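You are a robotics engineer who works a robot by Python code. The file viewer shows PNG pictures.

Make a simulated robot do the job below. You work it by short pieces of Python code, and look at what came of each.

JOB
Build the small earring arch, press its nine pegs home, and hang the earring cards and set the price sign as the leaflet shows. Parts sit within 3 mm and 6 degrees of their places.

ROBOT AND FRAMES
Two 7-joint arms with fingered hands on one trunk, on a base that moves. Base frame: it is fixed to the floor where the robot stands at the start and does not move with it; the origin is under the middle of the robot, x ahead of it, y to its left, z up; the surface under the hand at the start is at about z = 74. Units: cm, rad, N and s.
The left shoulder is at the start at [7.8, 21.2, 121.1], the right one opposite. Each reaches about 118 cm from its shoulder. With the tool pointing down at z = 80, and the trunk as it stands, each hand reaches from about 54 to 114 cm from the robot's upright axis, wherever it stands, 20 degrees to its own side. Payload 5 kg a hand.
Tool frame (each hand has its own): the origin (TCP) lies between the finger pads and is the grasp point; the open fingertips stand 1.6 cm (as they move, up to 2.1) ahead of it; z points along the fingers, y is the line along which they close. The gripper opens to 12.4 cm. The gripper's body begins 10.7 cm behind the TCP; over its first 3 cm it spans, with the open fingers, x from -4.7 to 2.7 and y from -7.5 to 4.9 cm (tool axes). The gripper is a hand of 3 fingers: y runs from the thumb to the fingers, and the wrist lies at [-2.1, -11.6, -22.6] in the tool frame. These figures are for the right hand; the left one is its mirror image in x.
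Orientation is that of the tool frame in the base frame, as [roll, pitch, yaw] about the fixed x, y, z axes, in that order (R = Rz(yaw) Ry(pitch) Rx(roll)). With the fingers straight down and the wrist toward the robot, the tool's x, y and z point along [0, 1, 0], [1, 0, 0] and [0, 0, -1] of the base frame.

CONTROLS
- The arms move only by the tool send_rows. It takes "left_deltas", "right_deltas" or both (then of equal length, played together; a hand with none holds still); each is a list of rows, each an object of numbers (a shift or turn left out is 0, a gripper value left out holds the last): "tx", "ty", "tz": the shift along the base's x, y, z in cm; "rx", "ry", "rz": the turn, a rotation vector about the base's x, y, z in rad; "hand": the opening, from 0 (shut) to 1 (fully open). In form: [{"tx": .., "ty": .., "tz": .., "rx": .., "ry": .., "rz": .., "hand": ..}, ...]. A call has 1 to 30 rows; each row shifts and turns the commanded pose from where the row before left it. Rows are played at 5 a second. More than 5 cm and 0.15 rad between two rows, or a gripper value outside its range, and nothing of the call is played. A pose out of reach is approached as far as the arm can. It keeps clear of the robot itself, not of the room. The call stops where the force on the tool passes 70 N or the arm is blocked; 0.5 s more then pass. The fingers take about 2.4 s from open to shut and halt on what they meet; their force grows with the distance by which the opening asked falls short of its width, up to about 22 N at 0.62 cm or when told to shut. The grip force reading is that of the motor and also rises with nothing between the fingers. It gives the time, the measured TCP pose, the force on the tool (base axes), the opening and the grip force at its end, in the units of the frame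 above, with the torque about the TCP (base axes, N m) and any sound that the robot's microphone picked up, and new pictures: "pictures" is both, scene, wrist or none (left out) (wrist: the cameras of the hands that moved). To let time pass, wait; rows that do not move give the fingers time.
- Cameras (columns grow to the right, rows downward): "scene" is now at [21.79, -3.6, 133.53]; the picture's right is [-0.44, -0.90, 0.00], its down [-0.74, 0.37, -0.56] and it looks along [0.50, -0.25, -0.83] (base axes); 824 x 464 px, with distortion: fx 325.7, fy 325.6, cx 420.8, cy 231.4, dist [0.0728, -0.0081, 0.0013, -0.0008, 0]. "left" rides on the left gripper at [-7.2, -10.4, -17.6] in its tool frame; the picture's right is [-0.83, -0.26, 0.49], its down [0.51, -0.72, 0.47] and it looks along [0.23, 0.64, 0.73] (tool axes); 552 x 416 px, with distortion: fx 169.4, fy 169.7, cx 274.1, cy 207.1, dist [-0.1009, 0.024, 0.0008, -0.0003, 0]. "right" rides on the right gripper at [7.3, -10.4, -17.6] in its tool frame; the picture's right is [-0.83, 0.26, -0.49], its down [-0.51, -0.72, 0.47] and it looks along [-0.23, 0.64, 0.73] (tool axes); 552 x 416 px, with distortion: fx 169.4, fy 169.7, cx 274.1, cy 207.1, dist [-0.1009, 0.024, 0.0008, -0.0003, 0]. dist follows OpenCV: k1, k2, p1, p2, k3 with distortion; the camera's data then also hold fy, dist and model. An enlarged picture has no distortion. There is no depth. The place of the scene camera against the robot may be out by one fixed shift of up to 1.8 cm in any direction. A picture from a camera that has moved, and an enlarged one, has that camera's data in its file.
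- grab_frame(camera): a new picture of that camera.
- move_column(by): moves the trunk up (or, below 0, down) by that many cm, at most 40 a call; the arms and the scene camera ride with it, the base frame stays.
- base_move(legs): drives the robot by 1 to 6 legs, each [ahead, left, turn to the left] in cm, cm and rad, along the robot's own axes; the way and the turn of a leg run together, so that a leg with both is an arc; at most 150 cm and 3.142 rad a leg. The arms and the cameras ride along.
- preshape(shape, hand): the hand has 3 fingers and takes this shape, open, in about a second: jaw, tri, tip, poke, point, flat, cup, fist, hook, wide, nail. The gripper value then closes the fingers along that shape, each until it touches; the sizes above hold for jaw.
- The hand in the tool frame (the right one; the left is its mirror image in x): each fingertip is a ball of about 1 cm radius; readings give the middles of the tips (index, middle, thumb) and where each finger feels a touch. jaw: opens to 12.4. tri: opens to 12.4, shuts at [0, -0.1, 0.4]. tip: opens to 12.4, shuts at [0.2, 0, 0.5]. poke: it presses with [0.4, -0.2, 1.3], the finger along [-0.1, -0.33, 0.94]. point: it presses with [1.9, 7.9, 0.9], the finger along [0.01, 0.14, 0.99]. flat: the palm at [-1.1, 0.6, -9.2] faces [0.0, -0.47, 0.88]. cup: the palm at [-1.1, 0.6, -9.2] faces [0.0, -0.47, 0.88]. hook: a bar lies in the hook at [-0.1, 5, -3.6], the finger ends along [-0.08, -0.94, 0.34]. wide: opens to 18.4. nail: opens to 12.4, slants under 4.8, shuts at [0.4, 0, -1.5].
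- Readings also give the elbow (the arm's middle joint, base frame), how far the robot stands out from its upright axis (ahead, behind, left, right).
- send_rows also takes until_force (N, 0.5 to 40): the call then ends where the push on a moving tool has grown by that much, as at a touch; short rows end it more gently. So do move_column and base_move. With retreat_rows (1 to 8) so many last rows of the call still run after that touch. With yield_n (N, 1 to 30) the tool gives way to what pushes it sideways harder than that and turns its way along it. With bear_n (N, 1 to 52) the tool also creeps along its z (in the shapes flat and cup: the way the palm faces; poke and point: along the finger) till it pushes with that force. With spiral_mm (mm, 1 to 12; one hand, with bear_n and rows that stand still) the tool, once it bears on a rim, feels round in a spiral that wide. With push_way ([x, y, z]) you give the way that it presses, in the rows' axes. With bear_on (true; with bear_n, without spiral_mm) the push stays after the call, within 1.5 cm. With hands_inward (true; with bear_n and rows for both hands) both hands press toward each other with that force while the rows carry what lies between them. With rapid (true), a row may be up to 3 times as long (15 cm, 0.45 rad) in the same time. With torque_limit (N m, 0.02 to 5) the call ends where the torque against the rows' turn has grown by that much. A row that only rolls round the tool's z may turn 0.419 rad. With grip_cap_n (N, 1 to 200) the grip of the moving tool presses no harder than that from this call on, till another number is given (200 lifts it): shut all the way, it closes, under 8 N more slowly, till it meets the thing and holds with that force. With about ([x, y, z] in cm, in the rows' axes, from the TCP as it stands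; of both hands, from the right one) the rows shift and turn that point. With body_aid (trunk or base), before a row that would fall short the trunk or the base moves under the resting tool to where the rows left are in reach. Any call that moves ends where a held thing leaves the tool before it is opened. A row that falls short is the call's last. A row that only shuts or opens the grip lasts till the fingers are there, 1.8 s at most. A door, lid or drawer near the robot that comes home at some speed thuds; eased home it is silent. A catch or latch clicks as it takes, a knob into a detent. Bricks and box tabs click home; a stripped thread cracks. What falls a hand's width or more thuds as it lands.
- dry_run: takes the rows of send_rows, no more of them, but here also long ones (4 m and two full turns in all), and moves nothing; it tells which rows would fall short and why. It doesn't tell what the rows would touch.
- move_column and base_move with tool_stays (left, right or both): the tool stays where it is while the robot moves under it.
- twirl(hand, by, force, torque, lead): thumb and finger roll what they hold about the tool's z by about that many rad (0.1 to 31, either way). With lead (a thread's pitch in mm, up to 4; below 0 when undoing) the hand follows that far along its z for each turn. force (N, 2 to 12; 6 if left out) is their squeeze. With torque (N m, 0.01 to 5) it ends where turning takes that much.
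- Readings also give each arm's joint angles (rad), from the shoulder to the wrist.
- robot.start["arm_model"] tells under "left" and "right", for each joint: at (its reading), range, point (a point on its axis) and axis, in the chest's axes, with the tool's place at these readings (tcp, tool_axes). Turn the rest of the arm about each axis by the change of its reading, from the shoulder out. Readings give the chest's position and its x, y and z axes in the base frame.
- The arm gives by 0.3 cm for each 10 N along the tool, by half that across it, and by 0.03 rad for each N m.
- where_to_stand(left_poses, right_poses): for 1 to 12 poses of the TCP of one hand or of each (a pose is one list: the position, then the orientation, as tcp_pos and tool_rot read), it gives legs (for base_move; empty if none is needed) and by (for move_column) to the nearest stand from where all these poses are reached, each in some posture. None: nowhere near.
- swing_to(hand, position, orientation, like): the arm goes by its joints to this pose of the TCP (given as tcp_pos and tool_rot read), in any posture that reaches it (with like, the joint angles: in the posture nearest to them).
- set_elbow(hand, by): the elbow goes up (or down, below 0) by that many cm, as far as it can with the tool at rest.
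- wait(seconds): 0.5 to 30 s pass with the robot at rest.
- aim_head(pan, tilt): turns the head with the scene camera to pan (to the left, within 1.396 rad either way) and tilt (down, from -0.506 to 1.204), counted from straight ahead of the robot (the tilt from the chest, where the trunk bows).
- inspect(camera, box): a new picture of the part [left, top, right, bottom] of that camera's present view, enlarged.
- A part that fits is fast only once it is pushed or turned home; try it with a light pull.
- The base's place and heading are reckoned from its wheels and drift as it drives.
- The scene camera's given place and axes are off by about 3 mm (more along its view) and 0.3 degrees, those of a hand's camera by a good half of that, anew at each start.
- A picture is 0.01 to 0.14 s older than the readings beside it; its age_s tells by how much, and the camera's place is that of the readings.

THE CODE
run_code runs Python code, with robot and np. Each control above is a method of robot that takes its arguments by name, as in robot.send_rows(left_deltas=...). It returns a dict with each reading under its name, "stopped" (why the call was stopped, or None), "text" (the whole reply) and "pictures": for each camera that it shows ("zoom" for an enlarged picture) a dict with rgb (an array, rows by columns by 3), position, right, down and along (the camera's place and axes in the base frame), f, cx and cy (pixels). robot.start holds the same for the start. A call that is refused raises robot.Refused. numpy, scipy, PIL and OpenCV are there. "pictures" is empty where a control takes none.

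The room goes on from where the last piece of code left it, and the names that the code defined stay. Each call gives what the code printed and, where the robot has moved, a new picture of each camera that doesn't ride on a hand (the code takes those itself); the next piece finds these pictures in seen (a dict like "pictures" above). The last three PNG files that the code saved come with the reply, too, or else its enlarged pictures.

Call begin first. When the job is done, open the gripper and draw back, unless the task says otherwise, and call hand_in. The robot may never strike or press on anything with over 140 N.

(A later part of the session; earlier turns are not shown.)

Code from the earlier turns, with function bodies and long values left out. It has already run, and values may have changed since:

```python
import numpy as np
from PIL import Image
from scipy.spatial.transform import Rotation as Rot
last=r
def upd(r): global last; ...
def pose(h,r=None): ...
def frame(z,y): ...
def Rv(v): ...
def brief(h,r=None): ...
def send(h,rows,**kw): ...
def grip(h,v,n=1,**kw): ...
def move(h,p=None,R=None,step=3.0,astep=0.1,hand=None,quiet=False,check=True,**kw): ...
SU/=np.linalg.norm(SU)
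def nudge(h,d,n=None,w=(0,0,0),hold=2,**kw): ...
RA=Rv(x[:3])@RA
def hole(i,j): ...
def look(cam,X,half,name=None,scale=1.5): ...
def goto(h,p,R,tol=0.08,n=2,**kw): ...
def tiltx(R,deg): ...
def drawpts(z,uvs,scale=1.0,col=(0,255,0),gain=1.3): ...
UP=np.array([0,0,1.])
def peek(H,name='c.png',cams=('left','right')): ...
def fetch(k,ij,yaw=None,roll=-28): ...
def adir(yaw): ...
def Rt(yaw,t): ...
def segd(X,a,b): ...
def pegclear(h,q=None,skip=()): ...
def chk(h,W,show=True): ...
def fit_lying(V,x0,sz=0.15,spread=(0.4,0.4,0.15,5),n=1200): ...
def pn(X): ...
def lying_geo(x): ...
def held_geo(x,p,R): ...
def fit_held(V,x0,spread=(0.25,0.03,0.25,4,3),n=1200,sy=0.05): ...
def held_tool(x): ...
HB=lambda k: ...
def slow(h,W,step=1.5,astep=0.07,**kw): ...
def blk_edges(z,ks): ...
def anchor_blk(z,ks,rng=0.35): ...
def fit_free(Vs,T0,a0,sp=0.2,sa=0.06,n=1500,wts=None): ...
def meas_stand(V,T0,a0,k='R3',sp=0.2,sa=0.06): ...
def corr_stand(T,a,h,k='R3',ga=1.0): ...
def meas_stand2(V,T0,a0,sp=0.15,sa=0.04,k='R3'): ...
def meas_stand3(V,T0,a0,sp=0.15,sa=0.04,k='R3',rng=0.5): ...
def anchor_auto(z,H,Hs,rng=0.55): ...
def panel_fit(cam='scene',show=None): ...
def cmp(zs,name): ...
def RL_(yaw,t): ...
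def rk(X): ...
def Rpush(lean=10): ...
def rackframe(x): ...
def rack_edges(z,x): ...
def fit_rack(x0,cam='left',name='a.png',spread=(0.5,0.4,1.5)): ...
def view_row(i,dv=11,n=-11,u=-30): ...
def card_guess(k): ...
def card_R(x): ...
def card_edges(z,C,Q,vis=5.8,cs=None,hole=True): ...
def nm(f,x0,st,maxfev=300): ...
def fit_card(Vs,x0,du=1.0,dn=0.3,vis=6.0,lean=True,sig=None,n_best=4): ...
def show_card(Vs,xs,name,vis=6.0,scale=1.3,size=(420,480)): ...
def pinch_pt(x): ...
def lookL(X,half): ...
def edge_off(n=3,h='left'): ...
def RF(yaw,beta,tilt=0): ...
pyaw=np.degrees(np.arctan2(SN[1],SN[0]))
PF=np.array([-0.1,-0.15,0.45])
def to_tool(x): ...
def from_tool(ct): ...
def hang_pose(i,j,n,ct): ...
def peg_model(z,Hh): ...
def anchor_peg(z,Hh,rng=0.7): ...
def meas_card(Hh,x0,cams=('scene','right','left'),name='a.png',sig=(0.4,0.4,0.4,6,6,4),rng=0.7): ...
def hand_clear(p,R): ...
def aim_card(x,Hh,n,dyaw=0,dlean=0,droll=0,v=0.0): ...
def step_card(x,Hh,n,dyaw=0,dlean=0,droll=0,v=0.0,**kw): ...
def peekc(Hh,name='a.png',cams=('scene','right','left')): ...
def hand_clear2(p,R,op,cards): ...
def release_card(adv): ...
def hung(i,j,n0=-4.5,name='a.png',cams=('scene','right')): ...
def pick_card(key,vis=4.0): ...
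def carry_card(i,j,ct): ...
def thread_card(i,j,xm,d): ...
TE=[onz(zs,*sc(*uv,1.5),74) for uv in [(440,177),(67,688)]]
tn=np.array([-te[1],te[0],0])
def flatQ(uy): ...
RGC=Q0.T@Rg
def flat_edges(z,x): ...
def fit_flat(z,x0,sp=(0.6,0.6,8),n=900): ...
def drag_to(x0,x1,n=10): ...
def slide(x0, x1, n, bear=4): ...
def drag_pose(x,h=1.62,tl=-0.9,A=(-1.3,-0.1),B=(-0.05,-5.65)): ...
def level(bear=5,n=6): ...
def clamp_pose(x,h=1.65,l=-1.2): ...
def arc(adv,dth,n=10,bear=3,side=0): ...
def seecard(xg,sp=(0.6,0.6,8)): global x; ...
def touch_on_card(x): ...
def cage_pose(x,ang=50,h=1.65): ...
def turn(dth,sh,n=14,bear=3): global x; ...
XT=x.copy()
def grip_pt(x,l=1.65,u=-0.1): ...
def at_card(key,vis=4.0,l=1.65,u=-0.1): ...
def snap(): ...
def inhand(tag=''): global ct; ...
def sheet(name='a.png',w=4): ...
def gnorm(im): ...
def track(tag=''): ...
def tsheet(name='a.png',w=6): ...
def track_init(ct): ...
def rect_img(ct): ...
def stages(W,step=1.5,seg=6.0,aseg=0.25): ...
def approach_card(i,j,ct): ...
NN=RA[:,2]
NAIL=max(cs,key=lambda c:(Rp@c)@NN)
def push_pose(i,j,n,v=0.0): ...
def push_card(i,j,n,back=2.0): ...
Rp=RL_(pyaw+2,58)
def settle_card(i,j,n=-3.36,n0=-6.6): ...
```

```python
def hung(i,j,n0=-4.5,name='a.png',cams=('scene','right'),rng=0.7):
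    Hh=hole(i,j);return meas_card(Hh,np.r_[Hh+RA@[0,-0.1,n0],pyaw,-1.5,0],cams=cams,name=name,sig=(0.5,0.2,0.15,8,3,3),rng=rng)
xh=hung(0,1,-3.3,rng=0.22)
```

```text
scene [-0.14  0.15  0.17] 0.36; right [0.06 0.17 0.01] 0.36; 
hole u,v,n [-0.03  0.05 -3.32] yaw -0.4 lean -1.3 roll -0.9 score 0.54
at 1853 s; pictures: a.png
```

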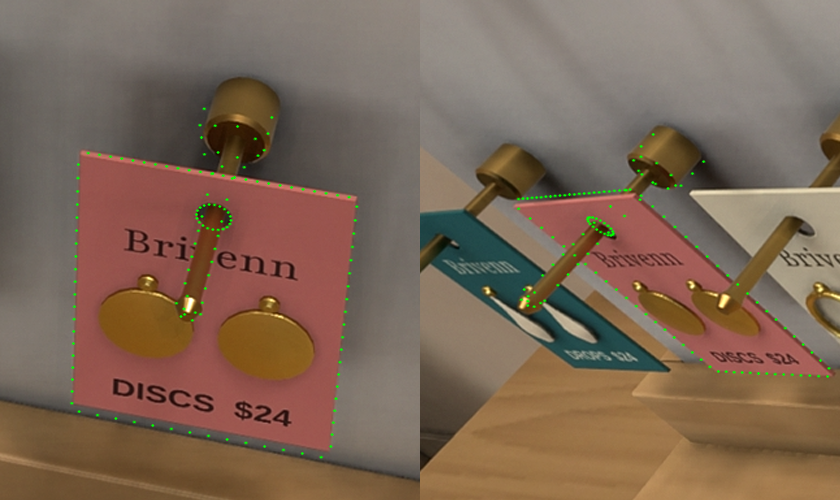

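```python
x=XT.copy();Cc=np.r_[x[:2],74]+flatQ(x[2])@[0,-2.71,0];print(Cc)
def Rdown(yy): return tiltx(frame(-UP,adir(yy)),-0.5)
chk('left',[(np.array([51,30,88.]),Rdown(0)),(Cc+UP*4,Rdown(31.5))]+[(Cc+UP*1.65,Rdown(a)) for a in (31.5,0,-30,-60,-80,-100,-115)])
print([ (j['range']) for j in robot.start['arm_model']['left']['joints']] if 'joints' in robot.start['arm_model']['left'] else robot.start['arm_model']['left'])
```

```text
[52.541 32.316 74.   ]
[ 1.17  1.07 -0.73  2.34  0.7  -1.48  1.02] 0.0 {'panel': (11.4, 'pip'), 'pegs': (8.2, 'pip', 0)}
[ 1.06  0.92 -0.8   2.22  0.36 -1.74  1.45] 0.0 {'table': (5.8, 'pip'), 'pegs': (11.2, 'cam', 3)}
[ 1.04  0.91 -0.82  2.2   0.33 -1.7   1.46] 0.0 {'table': (3.4, 'pip'), 'pegs': (11.0, 'cam', 0)}
[ 1.04  1.09 -0.85  2.2   0.51 -1.23  1.04] 0.0 {'table': (3.4, 'pip')}
[ 1.11  1.18 -0.91  2.11  0.89 -0.88  0.42] 0.0 {'table': (3.4, 'pip')}
[ 1.2   1.17 -0.94  1.96  1.44 -0.87 -0.42] 0.0 {'table': (3.4, 'pip')}
[ 1.24  1.1  -0.93  1.86  1.67 -1.05 -0.88] 0.0 {'table': (3.4, 'pip')}
[ 1.3   1.02 -0.95  1.75  1.78 -1.28 -1.22] 0.0 {'table': (3.4, 'pip')}
[ 1.35  0.96 -0.97  1.68  1.81 -1.45 -1.44] 0.0 {'table': (3.4, 'pip')}
{'at': [1.27741, 0.58346, -0.42778, 2.15339, 0.62622, -1.93644, 0.68679], 'range': [[-1.15192, 2.96706], [-0.40143, 2.56563], [-2.56563, 2.56563], [0.03491, 2.51327], [-2.86234, 2.86234], [-2.00713, 2.00713], [-3.00197, 3.00197]], 'point': [[2.0, 12.79, 0.0], [2.0, 21.17, 0.0], [13.47, 29.08, -3.46], [41.95, 46.28, -8.66], [44.77, 38.88, 3.58], [43.66, 21.1, 27.75], [48.69, 21.1, 25.54]], 'axis': [[0.0, -1.0, 0.0], [0.2892, 0.0, 0.9573], [-0.7989, -0.5509, 0.2414], [0.3598, -0.7594, -0.5421], [0.0372, 0.5922, -0.8049], [-0.2549, -0.7732, -0.5806], [-0.9157, 0.0, 0.4019]], 'slides': [False, False, False, False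, False, False, False], 'tcp': [64.79, 18.96, 13.76], 'tool_axes': [[0.0, 1.0, 0.0], [0.8721, 0.0, 0.4894], [0.4894, 0.0, -0.8721]]}
at 1853 s; pictures: none, as the robot has not moved
```

```python
def cen(x): return np.r_[x[:2],74]+flatQ(x[2])@[0,-2.71,0]
def cage_down(yy,h0,h1):
    global x
    R=Rdown(yy);grip('left',h0,3);p=cen(x)+UP*1.65+R@[0.05,0.13,0]
    goto('left',p+UP*0.7,R,step=1.0)
    r=nudge('left',[0,0,-1.1],n=8,hold=0,until_force=1.5);r=send('left',[{},{},{}],bear_n=2.5);level(2.5);print('down',touch_on_card(x),last['left_opening'])
    r=send('left',[{'hand':(h0+h1)/2},{},{'hand':h1},{},{},{}],bear_n=2);print('closed',touch_on_card(x),last['left_opening'],r['stopped'])
def turn(dth,d=(0,0),bear=2.5,slack=0):
    global x
    p0,R0=pose('left');left=1.0
    for k in range(4):
        n=max(2,int(abs(dth*left)/2.2));r=send('left',[dict(tx=d[0]*left/n,ty=d[1]*left/n,rz=np.radians(dth*left)/n)]*n+[{}],bear_n=bear)
        p1,R1=pose('left');a=np.degrees(Rot.from_matrix(R1@R0.T).as_rotvec()[2]);left=1-a/dth
        if not r['stopped'] or abs(left*dth)<3: break
        print(r['stopped']);assert 'held thing' in r['stopped']
    brief('left');c=cen(x)[:2]+(p1-p0)[:2];uy=x[2]+a-np.sign(dth)*slack;seecard(np.r_[c+adir(uy)[:2]*2.71,uy])
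slow('left',[(np.array([50,30,88.]),Rdown(0)),(Cc+UP*4,Rdown(31.5))],2.0,0.1)
cage_down(31.5,0.54,0.45);turn(-40,slack=13)
```

```text
L p[52.43 32.33 77.93] rot[ 3.133 -0.001  2.125] F[-0.6, 0.4, -0.8] M[0.01, 0.03, -0.02] op1.52 gf0.2 q[ 1.06  0.92 -0.8   2.23  0.36 -1.74  1.46]
[[-0.34, 4.69, 1.64], None, None] [-0.1, -0.8, 2.8] [0.06, -0.12, 0.02]
[None, None, [-0.6, -4.91, 1.59]] [0.6, 0.1, 0.9] [-0.08, 0.07, 0.02]
[[-0.41, 4.64, 1.65], None, [-0.58, -5.15, 1.56]] [0.0, 0.4, 3.9] [0.03, -0.07, -0.02]
down [array([ 0.31, -7.43,  0.16]), None, array([0.49, 2.36, 0.15])] 6.73
closed [None, None, None] 5.64 stopped in row 4 (left hand): the held thing left the tool; the commanded pose is now the measured one
L p[52.48 32.37 75.59] rot[-3.14  -0.004  1.423] F[1.4, -0.4, 2.2] M[0.01, 0.08, -0.01] op5.74 gf0.2 q[ 1.04  1.12 -0.84  2.18  0.61 -1.13  0.88] left_touch:[None, None, [0.3, -4.32, 1.61]]
flat [ 49.8   31.79 193.58] 0.42
[None, None, array([-1.84,  1.15,  0.15])] edge dist of hole -12.77
at 1873 s; pictures: scene, a.png
```

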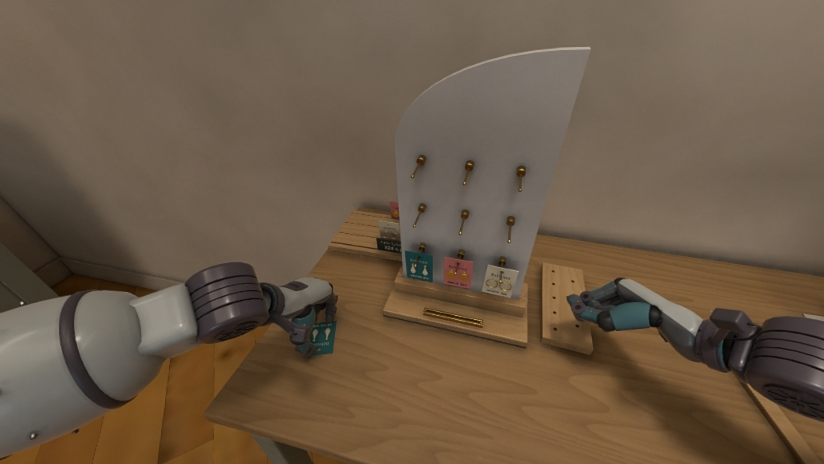

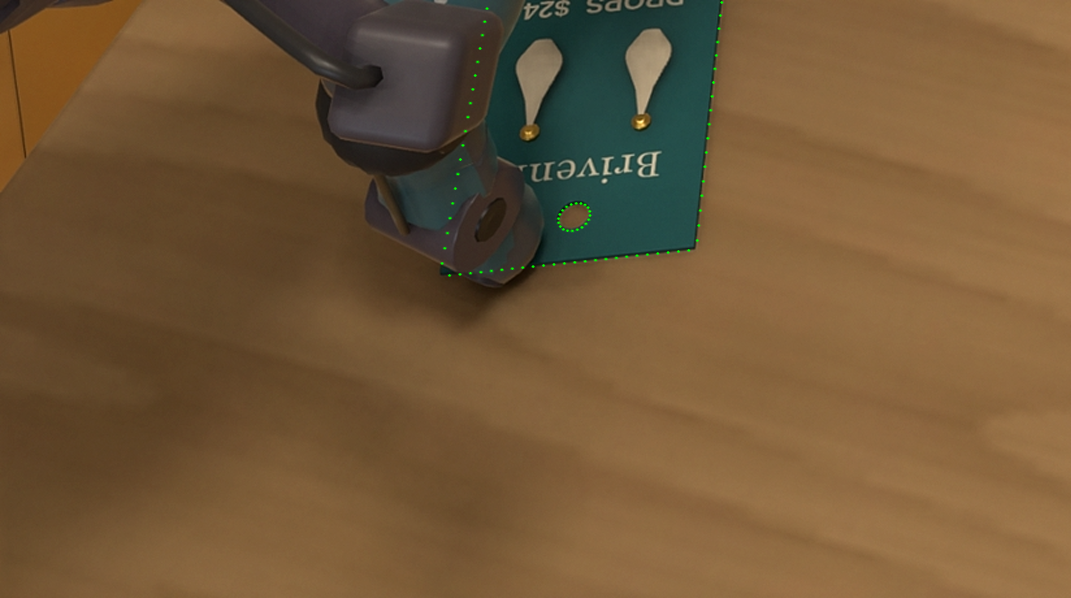

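```python
def seecard(xg,sp=(0.6,0.6,8)):
    global x
    zs=look('scene',cen(xg),60);x=fit_flat(zs,xg,sp=sp,n=700);print(touch_on_card(x),'edge dist of hole',round(float(tn[:2]@(x[:2]-TE[0][:2])),2),'centre',round(float(tn@(cen(x)-TE[0])),2))
    Image.fromarray(drawpts(zs,[flat_edges(zs,x)[0]],1.3)).save('a.png')
r=send('left',[{},{},{}],bear_n=3);level(3)
turn(-45,bear=3)
```

```text
L p[52.48 32.41 75.63] rot[3.141 0.002 0.636] F[-0.6, 0.4, 2.1] M[0.05, 0.0, 0.0] op5.61 gf0.1 q[ 1.17  1.18 -0.92  2.    1.34 -0.86 -0.25] left_touch:[[-0.26, 4.0, 1.47], None, [-0.38, -4.46, 1.6]]
flat [ 49.84  33.86 156.06] 0.58
[array([ 2.46, -6.35, -0.02]), None, array([-1.62,  1.06,  0.11])] edge dist of hole -10.71 centre -11.47
at 1878 s; pictures: scene, a.png
```

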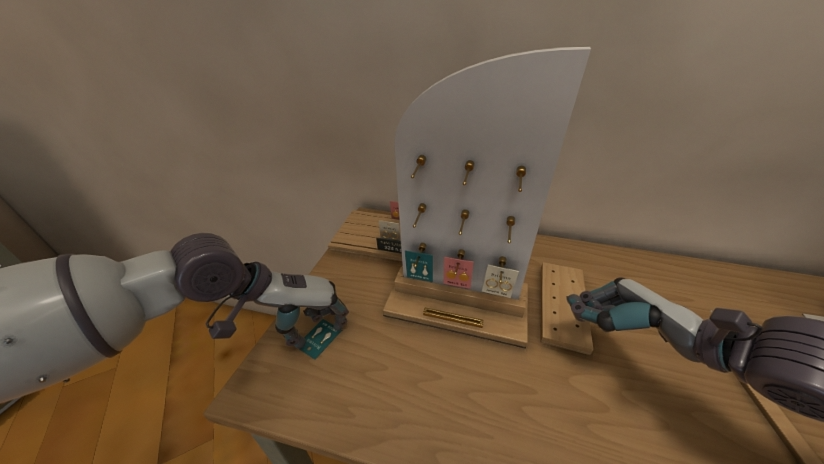

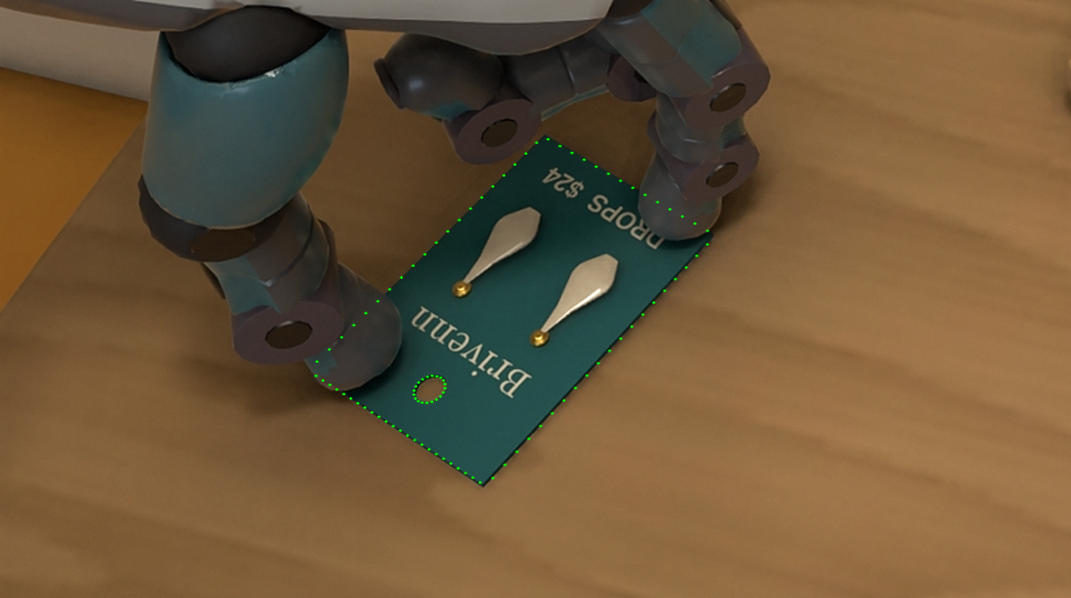

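```python
turn(-50,bear=3)
```

```text
L p[52.51 32.37 75.58] rot[ 3.141 -0.005 -0.234] F[0.7, 0.5, 4.9] M[0.17, 0.0, 0.03] op5.61 gf0.0 q[ 1.29  1.01 -0.92  1.74  1.78 -1.33 -1.27] left_touch:[None, None, [-0.51, -4.25, 1.52]]
flat [ 51.83  35.18 122.71] 0.48
[None, None, array([-1.76,  0.57,  0.09])] edge dist of hole -9.13 centre -11.2
at 1883 s; pictures: scene, a.png
```

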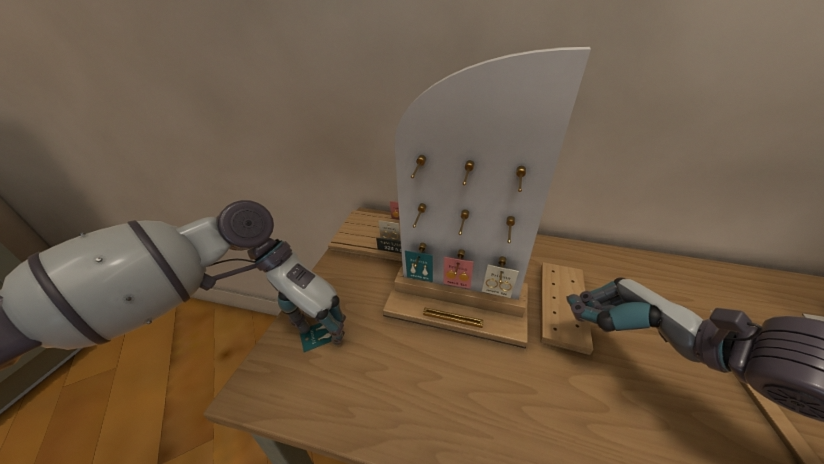

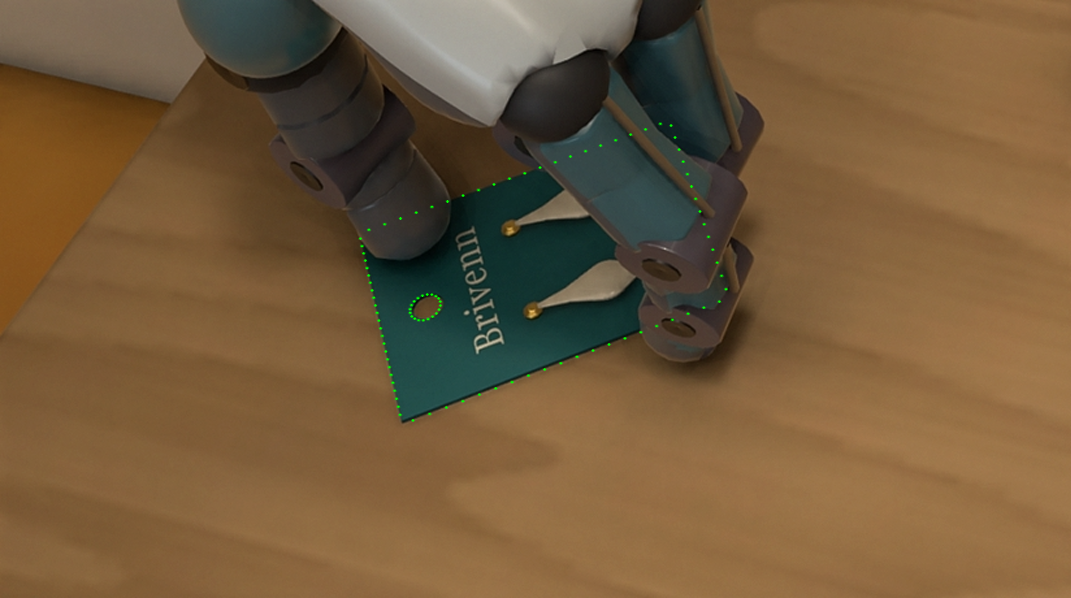

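```python
r=nudge('left',[0,0,2.0],n=4,hold=0)
if r['stopped']: r=nudge('left',[0,0,2.0],n=4,hold=0)
slow('left',[(cen(x)+UP*4,Rdown(-50)),(cen(x)+UP*4,Rdown(x[2]-180+68))],2.0,0.12);seecard(x,sp=(0.3,0.3,3))
cage_down(x[2]-180+68,0.48,0.37)
if last['stopped']: r=send('left',[{'hand':0.37},{},{}],bear_n=2.5);print(r['left_opening'])
turn(-55,bear=3,slack=17)
```

```text
L p[53.17 32.75 77.9 ] rot[3.128 0.005 1.761] F[-0.8, -0.1, -0.6] M[0.04, 0.0, 0.05] op5.57 gf0.0 q[ 1.04  1.04 -0.79  2.22  0.47 -1.41  1.18]
flat [ 51.84  35.22 122.69] 0.55
[None, None, None] edge dist of hole -9.1 centre -11.16
down [array([-3.87, -4.69,  0.23]), None, array([ 4.33, -1.53,  0.26])] 5.94
closed [None, None, None] 4.64 stopped in row 6 (left hand): the held thing left the tool; the commanded pose is now the measured one
4.64
L p[53.39 32.95 75.54] rot[3.135 0.002 0.802] F[0.0, -0.1, 2.9] M[-0.03, 0.02, -0.01] op4.69 gf0.1 q[ 1.15  1.18 -0.9   2.02  1.19 -0.84 -0.01] left_touch:[[-0.36, 3.49, 1.6], None, [-0.4, -3.9, 1.59]]
flat [54.19 35.41 75.89] 0.55
[array([-2.68, -4.64,  0.18]), None, array([ 3.75, -0.99,  0.21])] edge dist of hole -8.6 centre -11.29
at 1902 s; pictures: scene, a.png
```

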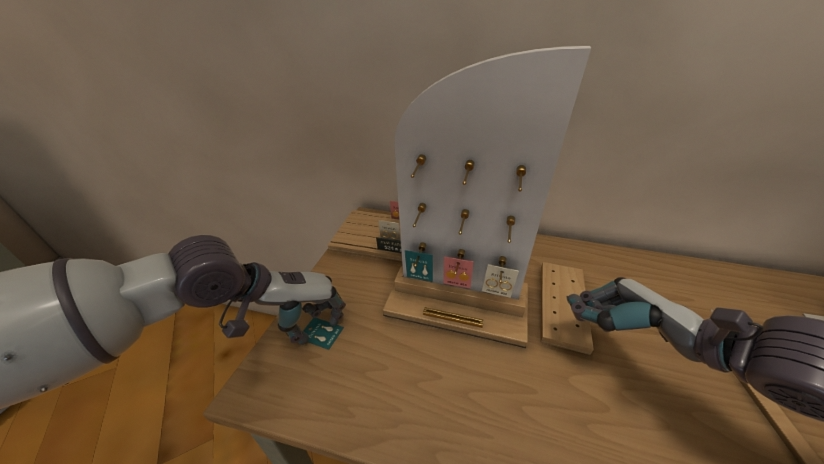

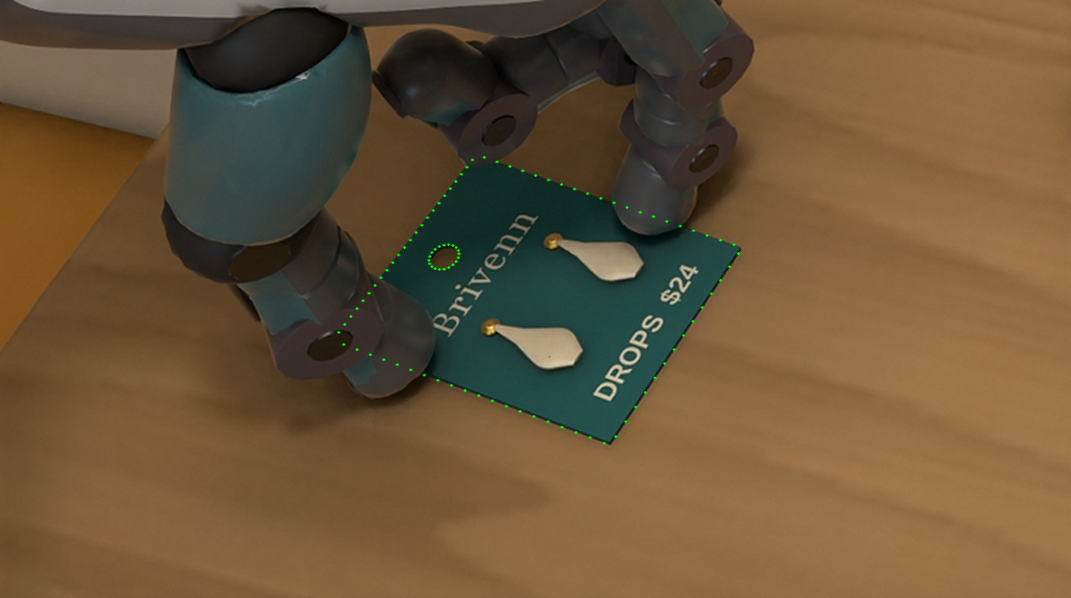

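```python
turn(-57,bear=3,slack=5)
```

```text
L p[53.4  32.98 75.53] rot[ 3.135 -0.002 -0.19 ] F[0.2, -0.2, 1.2] M[0.01, 0.01, 0.04] op4.58 gf0.5 q[ 1.29  1.   -0.91  1.72  1.78 -1.33 -1.25] left_touch:[[-0.5, 3.32, 1.59], None, [-0.58, -3.68, 1.55]]
flat [54.88 33.32 15.94] 0.49
[array([-2.67, -3.46,  0.18]), None, array([ 3.62, -0.37,  0.19])] edge dist of hole -10.58 centre -11.66
at 1907 s; pictures: scene, a.png
```

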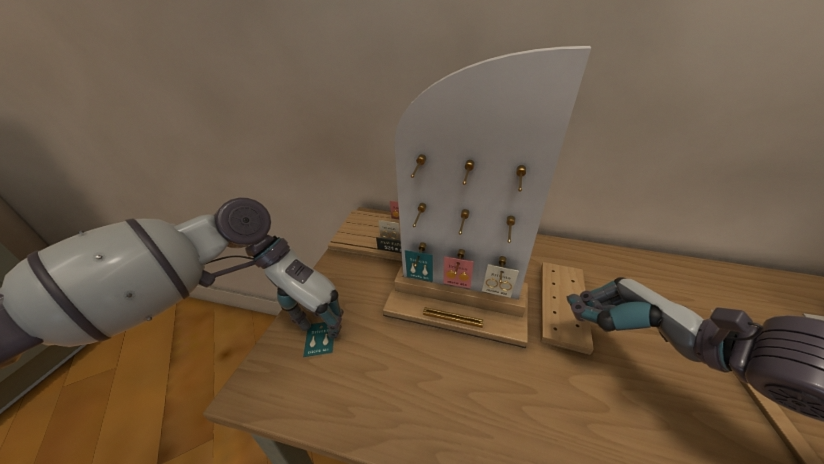

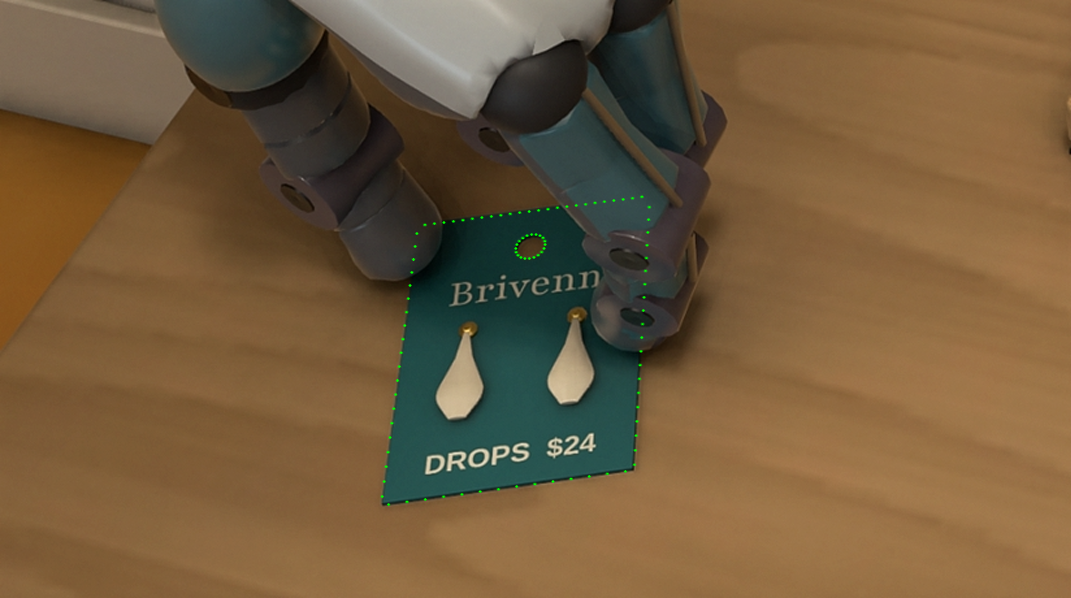

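```python
def shove(dist,ang,bear=2.5):
    global x
    p0=pose('left')[0];d=adir(ang)*dist;left=1.0
    for k in range(4):
        n=max(2,int(dist*left/0.2));r=send('left',[dict(tx=d[0]*left/n,ty=d[1]*left/n)]*n+[{}],bear_n=bear);left=1-(pose('left')[0]-p0)@d/dist**2
        if not r['stopped'] or left*dist<0.2: break
        print(r['stopped']);assert 'held thing' in r['stopped']
    brief('left');seecard(x+np.r_[(pose('left')[0]-p0)[:2],0])
shove(3.5,84);shove(3,84 if x[2]<22 else 95)
```

```text
L p[53.81 36.41 75.58] rot[ 3.136  0.001 -0.19 ] F[-0.6, -0.7, 3.1] M[0.06, -0.02, -0.03] op4.49 gf0.0 q[ 1.28  1.03 -0.88  1.68  1.8  -1.35 -1.31] left_touch:[None, None, [-0.49, -3.8, 1.59]]
flat [54.56 35.94  6.44] 0.57
[None, None, array([ 4.31, -0.03,  0.17])] edge dist of hole -8.02 centre -8.68
L p[54.22 39.45 75.6 ] rot[ 3.138  0.001 -0.19 ] F[0.2, -0.9, 2.2] M[0.06, 0.03, 0.01] op4.74 gf0.1 q[ 1.27  1.06 -0.87  1.64  1.83 -1.38 -1.36] left_touch:[None, None, [-0.55, -3.68, 1.55]]
flat [54.22 39.15  9.82] 0.59
[None, None, array([3.93, 0.84, 0.1 ])] edge dist of hole -4.89 centre -5.7
at 1915 s; pictures: scene, a.png
```

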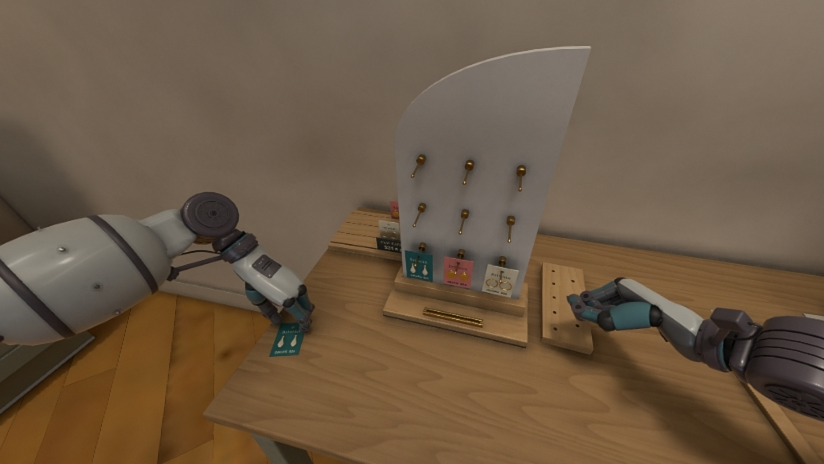

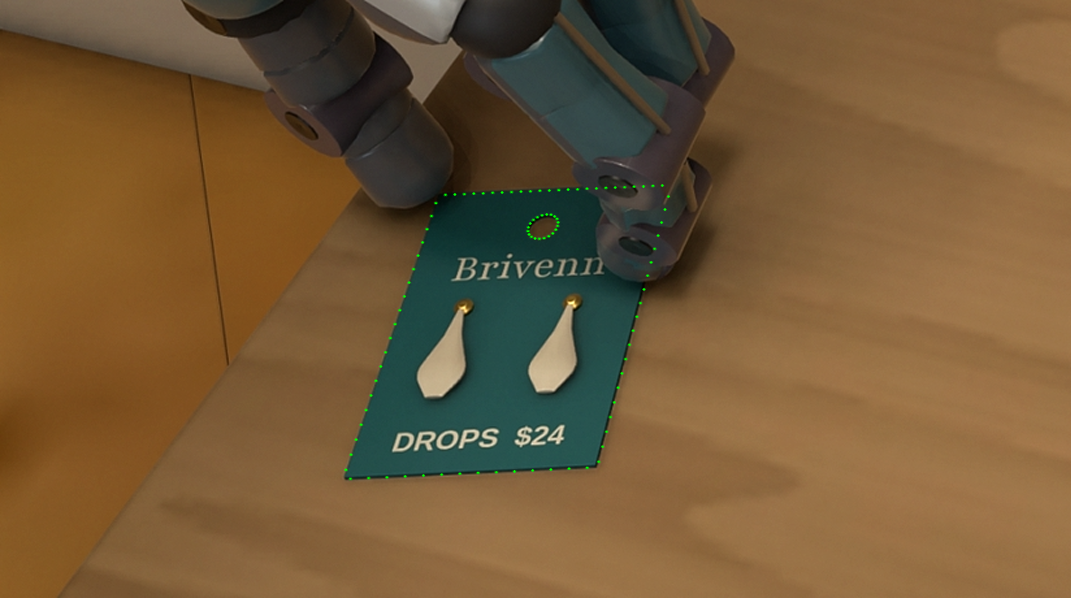

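```python
p,R=pose('left');w=R[:,0]*np.radians(2.0);r=send('left',[dict(rx=w[0]/2,ry=w[1]/2,rz=w[2]/2)]*2+[{},{},{}],bear_n=2.5);brief('left')
shove(2.5,97)
```

```text
L p[54.06 39.43 75.68] rot[-3.117 -0.001 -0.198] F[0.7, -0.4, 1.7] M[-0.05, 0.03, 0.0] op4.86 gf0.1 q[ 1.28  1.06 -0.87  1.66  1.8  -1.38 -1.35] left_touch:[[-0.38, 3.51, 1.63], None, None]
L p[53.74 41.92 75.66] rot[-3.117 -0.001 -0.198] F[-0.5, -0.8, 2.3] M[-0.12, 0.05, 0.04] op4.68 gf0.0 q[ 1.26  1.09 -0.86  1.64  1.82 -1.39 -1.39] left_touch:[[-0.45, 3.51, 1.65], None, None]
flat [53.71 41.56 12.72] 0.61
[array([-2.64, -1.72,  0.22]), None, None] edge dist of hole -2.56 centre -3.5
at 1919 s; pictures: scene, a.png
```

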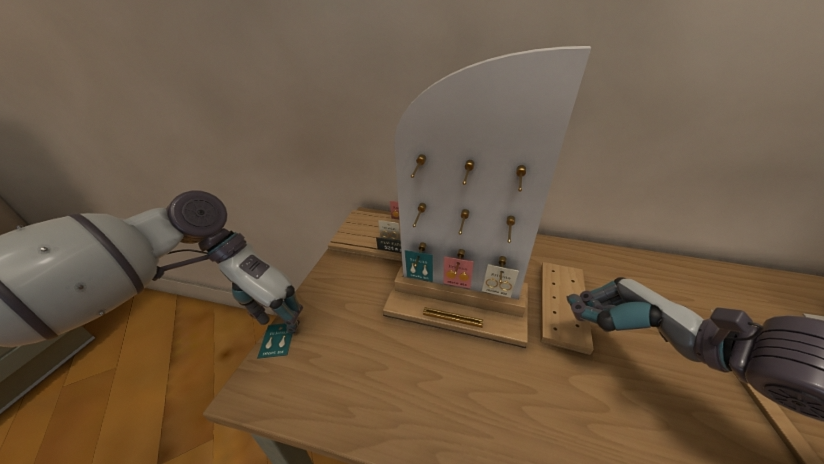

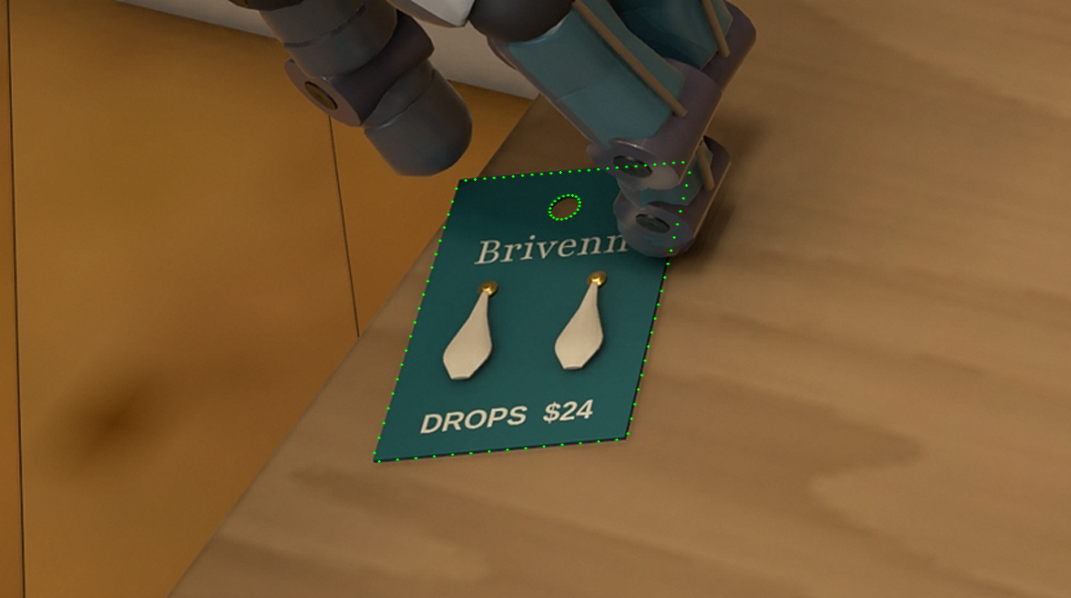

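```python
shove(1.7,72)
rem=-float(tn[:2]@(x[:2]-TE[0][:2]))-0.05;cm=-float(tn@(cen(x)-TE[0]))-1.15;print(rem,cm)
shove(max(0.2,min(rem,cm))/0.98,72)
```

```text
L p[54.41 43.49 75.71] rot[-3.117 -0.001 -0.198] F[-0.4, -0.7, 1.2] M[-0.03, 0.01, -0.03] op4.85 gf0.0 q[ 1.26  1.09 -0.85  1.6   1.82 -1.41 -1.42] left_touch:[[-0.43, 3.33, 1.56], None, None]
flat [53.34 43.16 18.97] 0.65
[array([-2.66, -0.91,  0.07]), None, None] edge dist of hole -1.03 centre -2.24
0.9815434509668675 1.0924615305952985
L p[54.58 44.4  75.75] rot[-3.117 -0.002 -0.198] F[-1.1, -1.4, 2.6] M[-0.14, 0.05, -0.04] op4.55 gf0.1 q[ 1.26  1.09 -0.84  1.58  1.83 -1.42 -1.44] left_touch:[[-0.4, 3.63, 1.67], None, None]
flat [53.15 43.8  22.93] 0.66
[array([-2.74, -0.8 ,  0.15]), None, None] edge dist of hole -0.42 centre -1.8
at 1922 s; pictures: scene, a.png
```

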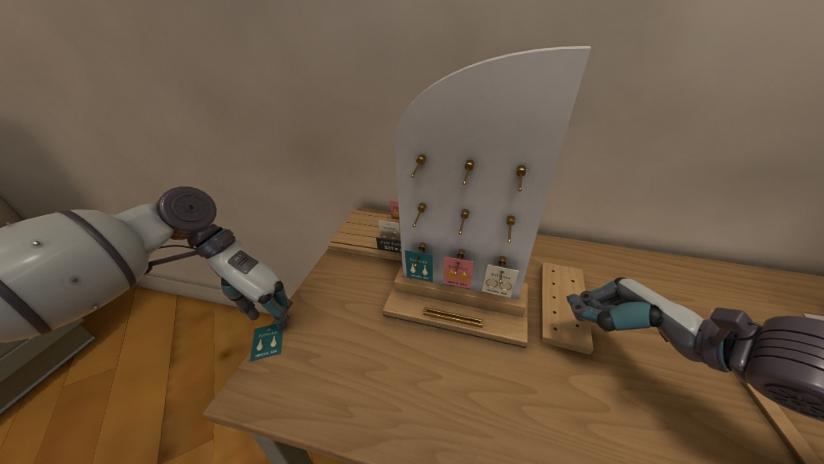

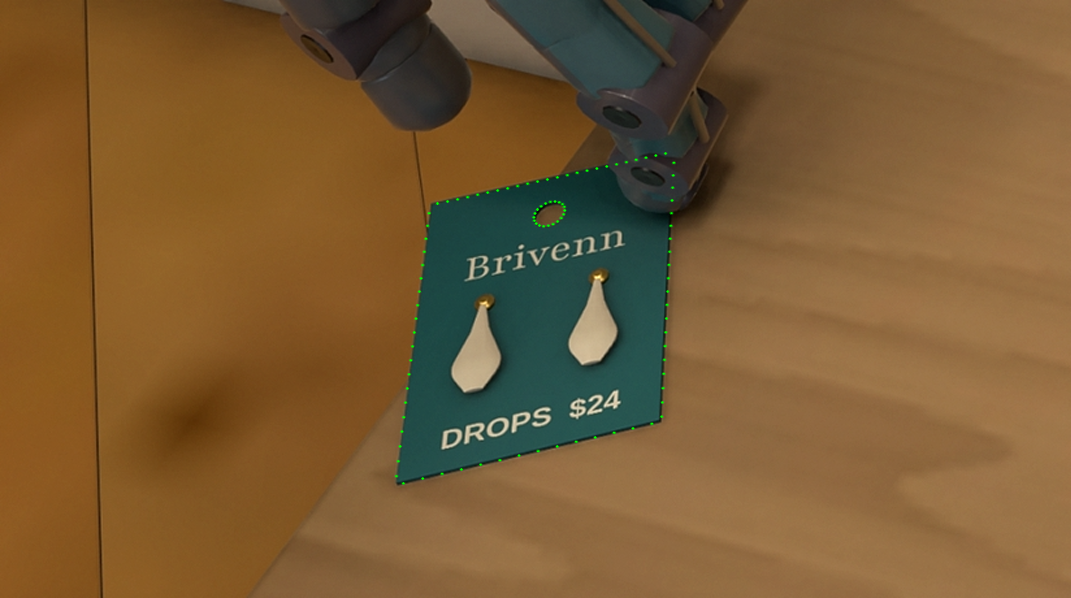

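```python
shove(0.62,98)
r=nudge('left',UP*0.6-tn*0.25,n=4,hold=0);r=nudge('left',UP*6,n=5,hold=0);brief('left');seecard(x,sp=(0.3,0.3,3))
Q=flatQ(x[2]);C=np.array([x[0],x[1],74.07]);print('pinch',tn@(C+Q@[1.62,-0.25,0]-TE[0]))
Rf=Q@RGC;Gf=C+Q@[1.62,-0.25,0];grip('left',0.19,2)
W=[(Gf-Rf[:,2]*4+UP*9,Rf),(Gf-Rf[:,2]*5+UP*5-Rf@PF,Rf)];chk('left',W+[(Gf-Rf[:,2]*4.8-Rf@PF,Rf),(Gf-Rf@PF,Rf)])
```

```text
L p[54.55 45.01 75.74] rot[-3.115 -0.003 -0.196] F[0.3, -1.4, 1.8] M[-0.08, 0.01, 0.05] op4.71 gf0.1 q[ 1.26  1.09 -0.84  1.58  1.83 -1.42 -1.45] left_touch:[[-0.39, 3.52, 1.57], None, None]
flat [52.83 44.47 27.08] 0.69
[array([-2.79, -0.68,  0.06]), None, None] edge dist of hole 0.2 centre -1.34
L p[54.41 44.68 82.37] rot[-3.111 -0.003 -0.197] F[-0.5, 0.1, -0.1] M[-0.01, -0.02, 0.0] op4.72 gf0.1 q[ 1.31  1.12 -0.8   1.64  1.86 -1.49 -1.37]
flat [52.82 44.52 27.37] 0.75
[None, None, None] edge dist of hole 0.25 centre -1.3
pinch 1.4334205102176452
[ 1.37  1.28 -1.04  1.43  2.17 -1.49  1.37] 0.0 {'table': (5.3, 'pip')}
[ 1.34  1.24 -1.06  1.35  2.15 -1.49  1.3 ] 0.0 {'table': (7.6, 'pip')}
[ 1.3   1.2  -1.08  1.28  2.14 -1.45  1.24] 0.0 {'table': (7.9, 'pip')}
[ 1.27  1.21 -1.09  1.4   2.13 -1.36  1.32] 0.0 {'table': (4.8, 'pip')}
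at 1928 s; pictures: scene, a.png
```

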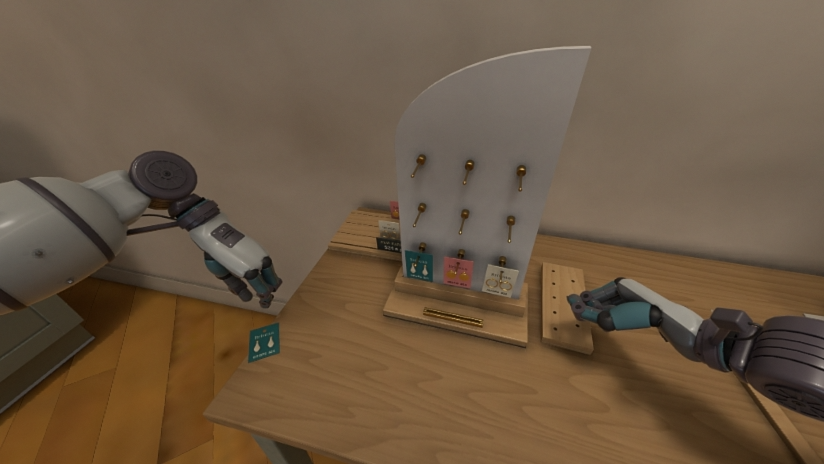

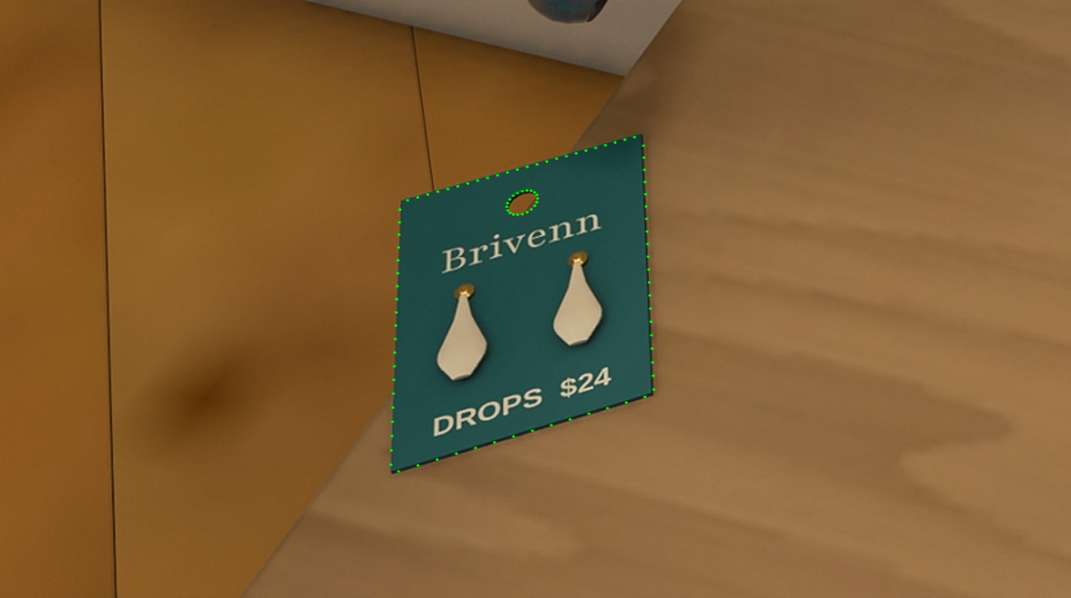

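```python
slow('right',[view_row(1,11,-16,-30)],3.5,0.1)
p,R=pose('left');r=slow('left',[(p+UP*3,R)]+W,2.5,0.1)
r=goto('left',Gf-Rf[:,2]*4.8-Rf@PF,Rf,step=1.0,until_force=3);brief('left')
zs=look('scene',Gf,70);zl=look('left',Gf,70)
xs_=fit_flat(zs,x,sp=(0.3,0.3,3),n=300);xl_=fit_flat(zl,x,sp=(0.3,0.3,3),n=300);assert np.linalg.norm((xs_-xl_)[:2])<0.6
x=(xs_+xl_)/2;Q=flatQ(x[2]);C=np.array([x[0],x[1],74.07]);Rf=Q@RGC;Gf=C+Q@[1.6,-0.25,0]+UP*0.03
r=move('left',Gf-adir(x[2]+230)*3.5-Rf@PF,Rf,step=0.6,quiet=True)
r=goto('left',Gf-Rf@PF,Rf,step=0.35,until_force=2);brief('left');print((pose('left')[0]+Rf@PF-Gf).round(2))
p,R=pose('left');print([(Q.T@(p+R@np.array(t)-C)).round(2) for t in last['left_fingertips']])
zs=look('scene',Gf,60,'a.png',1.2);zl=look('left',Gf,60,'b.png',1.3)
```

```text
R p[ 54.22 -14.57  93.38] rot[-3.093 -0.874  1.453] F[0.5, -0.1, 0.2] M[-0.01, 0.03, 0.02] op11.89 gf0.1 q[ 2.07  1.35 -1.82  2.17  1.18 -0.34  1.39]
L p[53.08 51.31 79.67] rot[-1.73  -0.026  2.923] F[-0.4, 0.3, 0.7] M[0.02, 0.01, -0.01] op2.28 gf0.0 q[ 1.32  1.24 -1.03  1.34  2.14 -1.49  1.31]
L p[52.93 50.9  74.76] rot[-1.723 -0.016  2.924] F[-1.1, -0.4, 0.0] M[0.02, -0.01, 0.02] op2.28 gf0.1 q[ 1.3   1.2  -1.08  1.29  2.15 -1.44  1.24]
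flat [52.81 44.51 27.38] 0.77
flat [52.75 44.53 27.23] 0.61
L p[51.84 46.35 73.91] rot[-1.731 -0.018  2.915] F[1.2, -0.4, 0.5] M[-0.01, 0.01, -0.02] op2.28 gf0.0 q[ 1.27  1.2  -1.07  1.4   2.12 -1.36  1.31]
[ 0.01  0.04 -0.11]
[array([1.82, 0.12, 2.37]), array([ 7.12,  2.68, -1.24]), array([ 1.46, -0.35, -1.94])]
at 1943 s; pictures: scene, a.png, b.png
```

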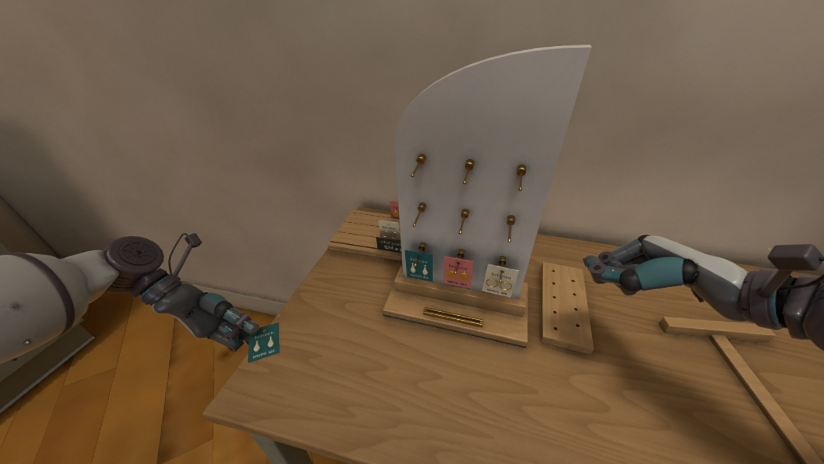

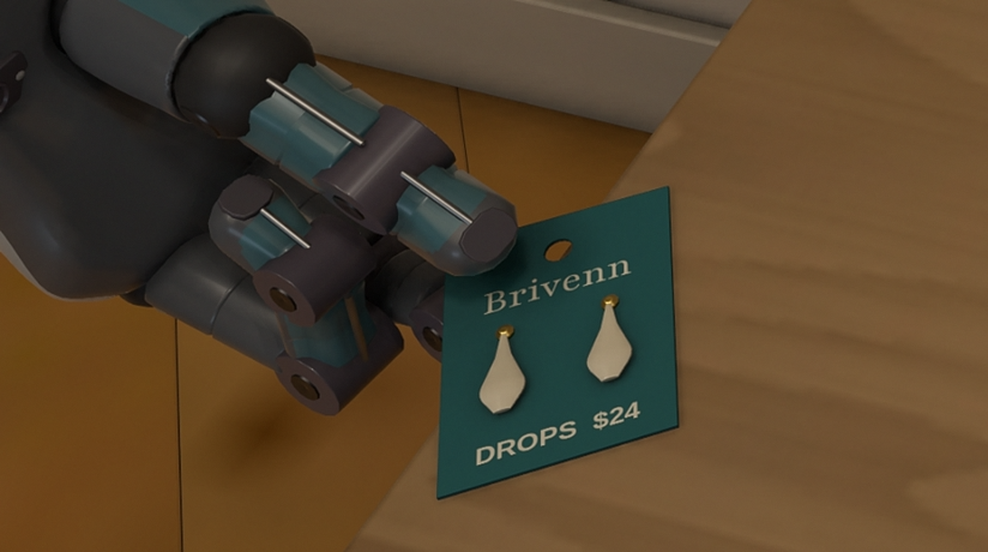

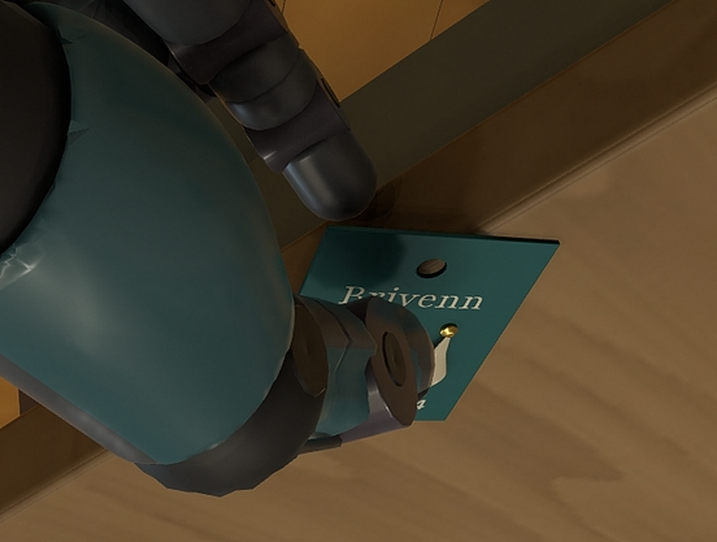

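```python
r=nudge('left',[0,0,0.15],n=1,hold=1)
r=send('left',[{'hand':0.12},{},{'hand':0.06},{},{'hand':0.0},{},{},{},{}],grip_cap_n=6);brief('left');print(touch_on_card(x),r['left_fingertips'])
p,R=pose('left');ct=(R.T@(C-p),R.T@Q)
r=nudge('left',[0,0,1.5],n=5,hold=1);track_init(ct);track('lifted')
def tstages(W,step=1.5,seg=6.0,aseg=0.25,lim=0.25):
    for p1,R1 in W:
        p0,R0=pose('left');w=Rot.from_matrix(R1@R0.T).as_rotvec();n=int(np.ceil(max(np.linalg.norm(p1-p0)/seg,np.linalg.norm(w)/aseg,1e-3)))
        for s in np.linspace(0,1,n+1)[1:]:
            r=move('left',p0+(p1-p0)*s,Rv(w*s)@R0,step=step,astep=0.06,quiet=True,check=False);o=track(str(pose('left')[0].round(0)))
            if r['stopped'] or not r.get('left_touch') or max(abs(o[1][0]),abs(o[1][1]))>lim: brief('left');tsheet();return False
    tsheet();return True
tstages([(np.array([52,46,80.8]),R),(np.array([53,34,82.]),R)])
```

```text
L p[51.86 46.56 74.08] rot[-1.733 -0.019  2.914] F[-0.1, 0.5, 0.0] M[-0.01, 0.01, 0.01] op0.04 gf6.2 q[ 1.27  1.21 -1.07  1.4   2.13 -1.37  1.31] left_touch:[[-0.43, -0.2, 0.2], None, [0.02, -0.23, 0.49]]
[array([ 1.78,  0.3 , -0.1 ]), None, array([ 1.85, -0.23, -0.09])] [[-0.44, 0.49, 0.43], [1.2, -0.41, -6.97], [-0.04, -1.13, 0.43]]
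lifted 1948.2 card shift (left,up,corr) [(0.0, 0.0, 1.0), (0.0, 0.0, 1.0)] [-0.44, 0.41, 0.54] [-0.04, -1.13, 0.43] touch 
[52. 46. 81.] 1949.5 card shift (left,up,corr) [(0.03, -0.03, 0.54), (0.0, 0.0, 0.98)] [-0.4, 0.47, 0.49] [-0.04, -1.13, 0.43] touch 
[52. 42. 81.] 1950.6 card shift (left,up,corr) [(0.03, -0.03, 0.54), (0.0, 0.0, 0.98)] [-0.4, 0.47, 0.49] [-0.04, -1.13, 0.43] touch 
[53. 38. 81.] 1951.6 card shift (left,up,corr) [(0.03, 0.0, 0.55), (0.0, 0.0, 0.97)] [-0.4, 0.47, 0.49] [-0.04, -1.13, 0.43] touch 
[53. 34. 82.] 1952.7 card shift (left,up,corr) [(0.03, 0.05, 0.56), (0.0, 0.0, 0.93)] [-0.4, 0.47, 0.49] [-0.04, -1.13, 0.43] touch
at 1953 s; pictures: scene, a.png
```

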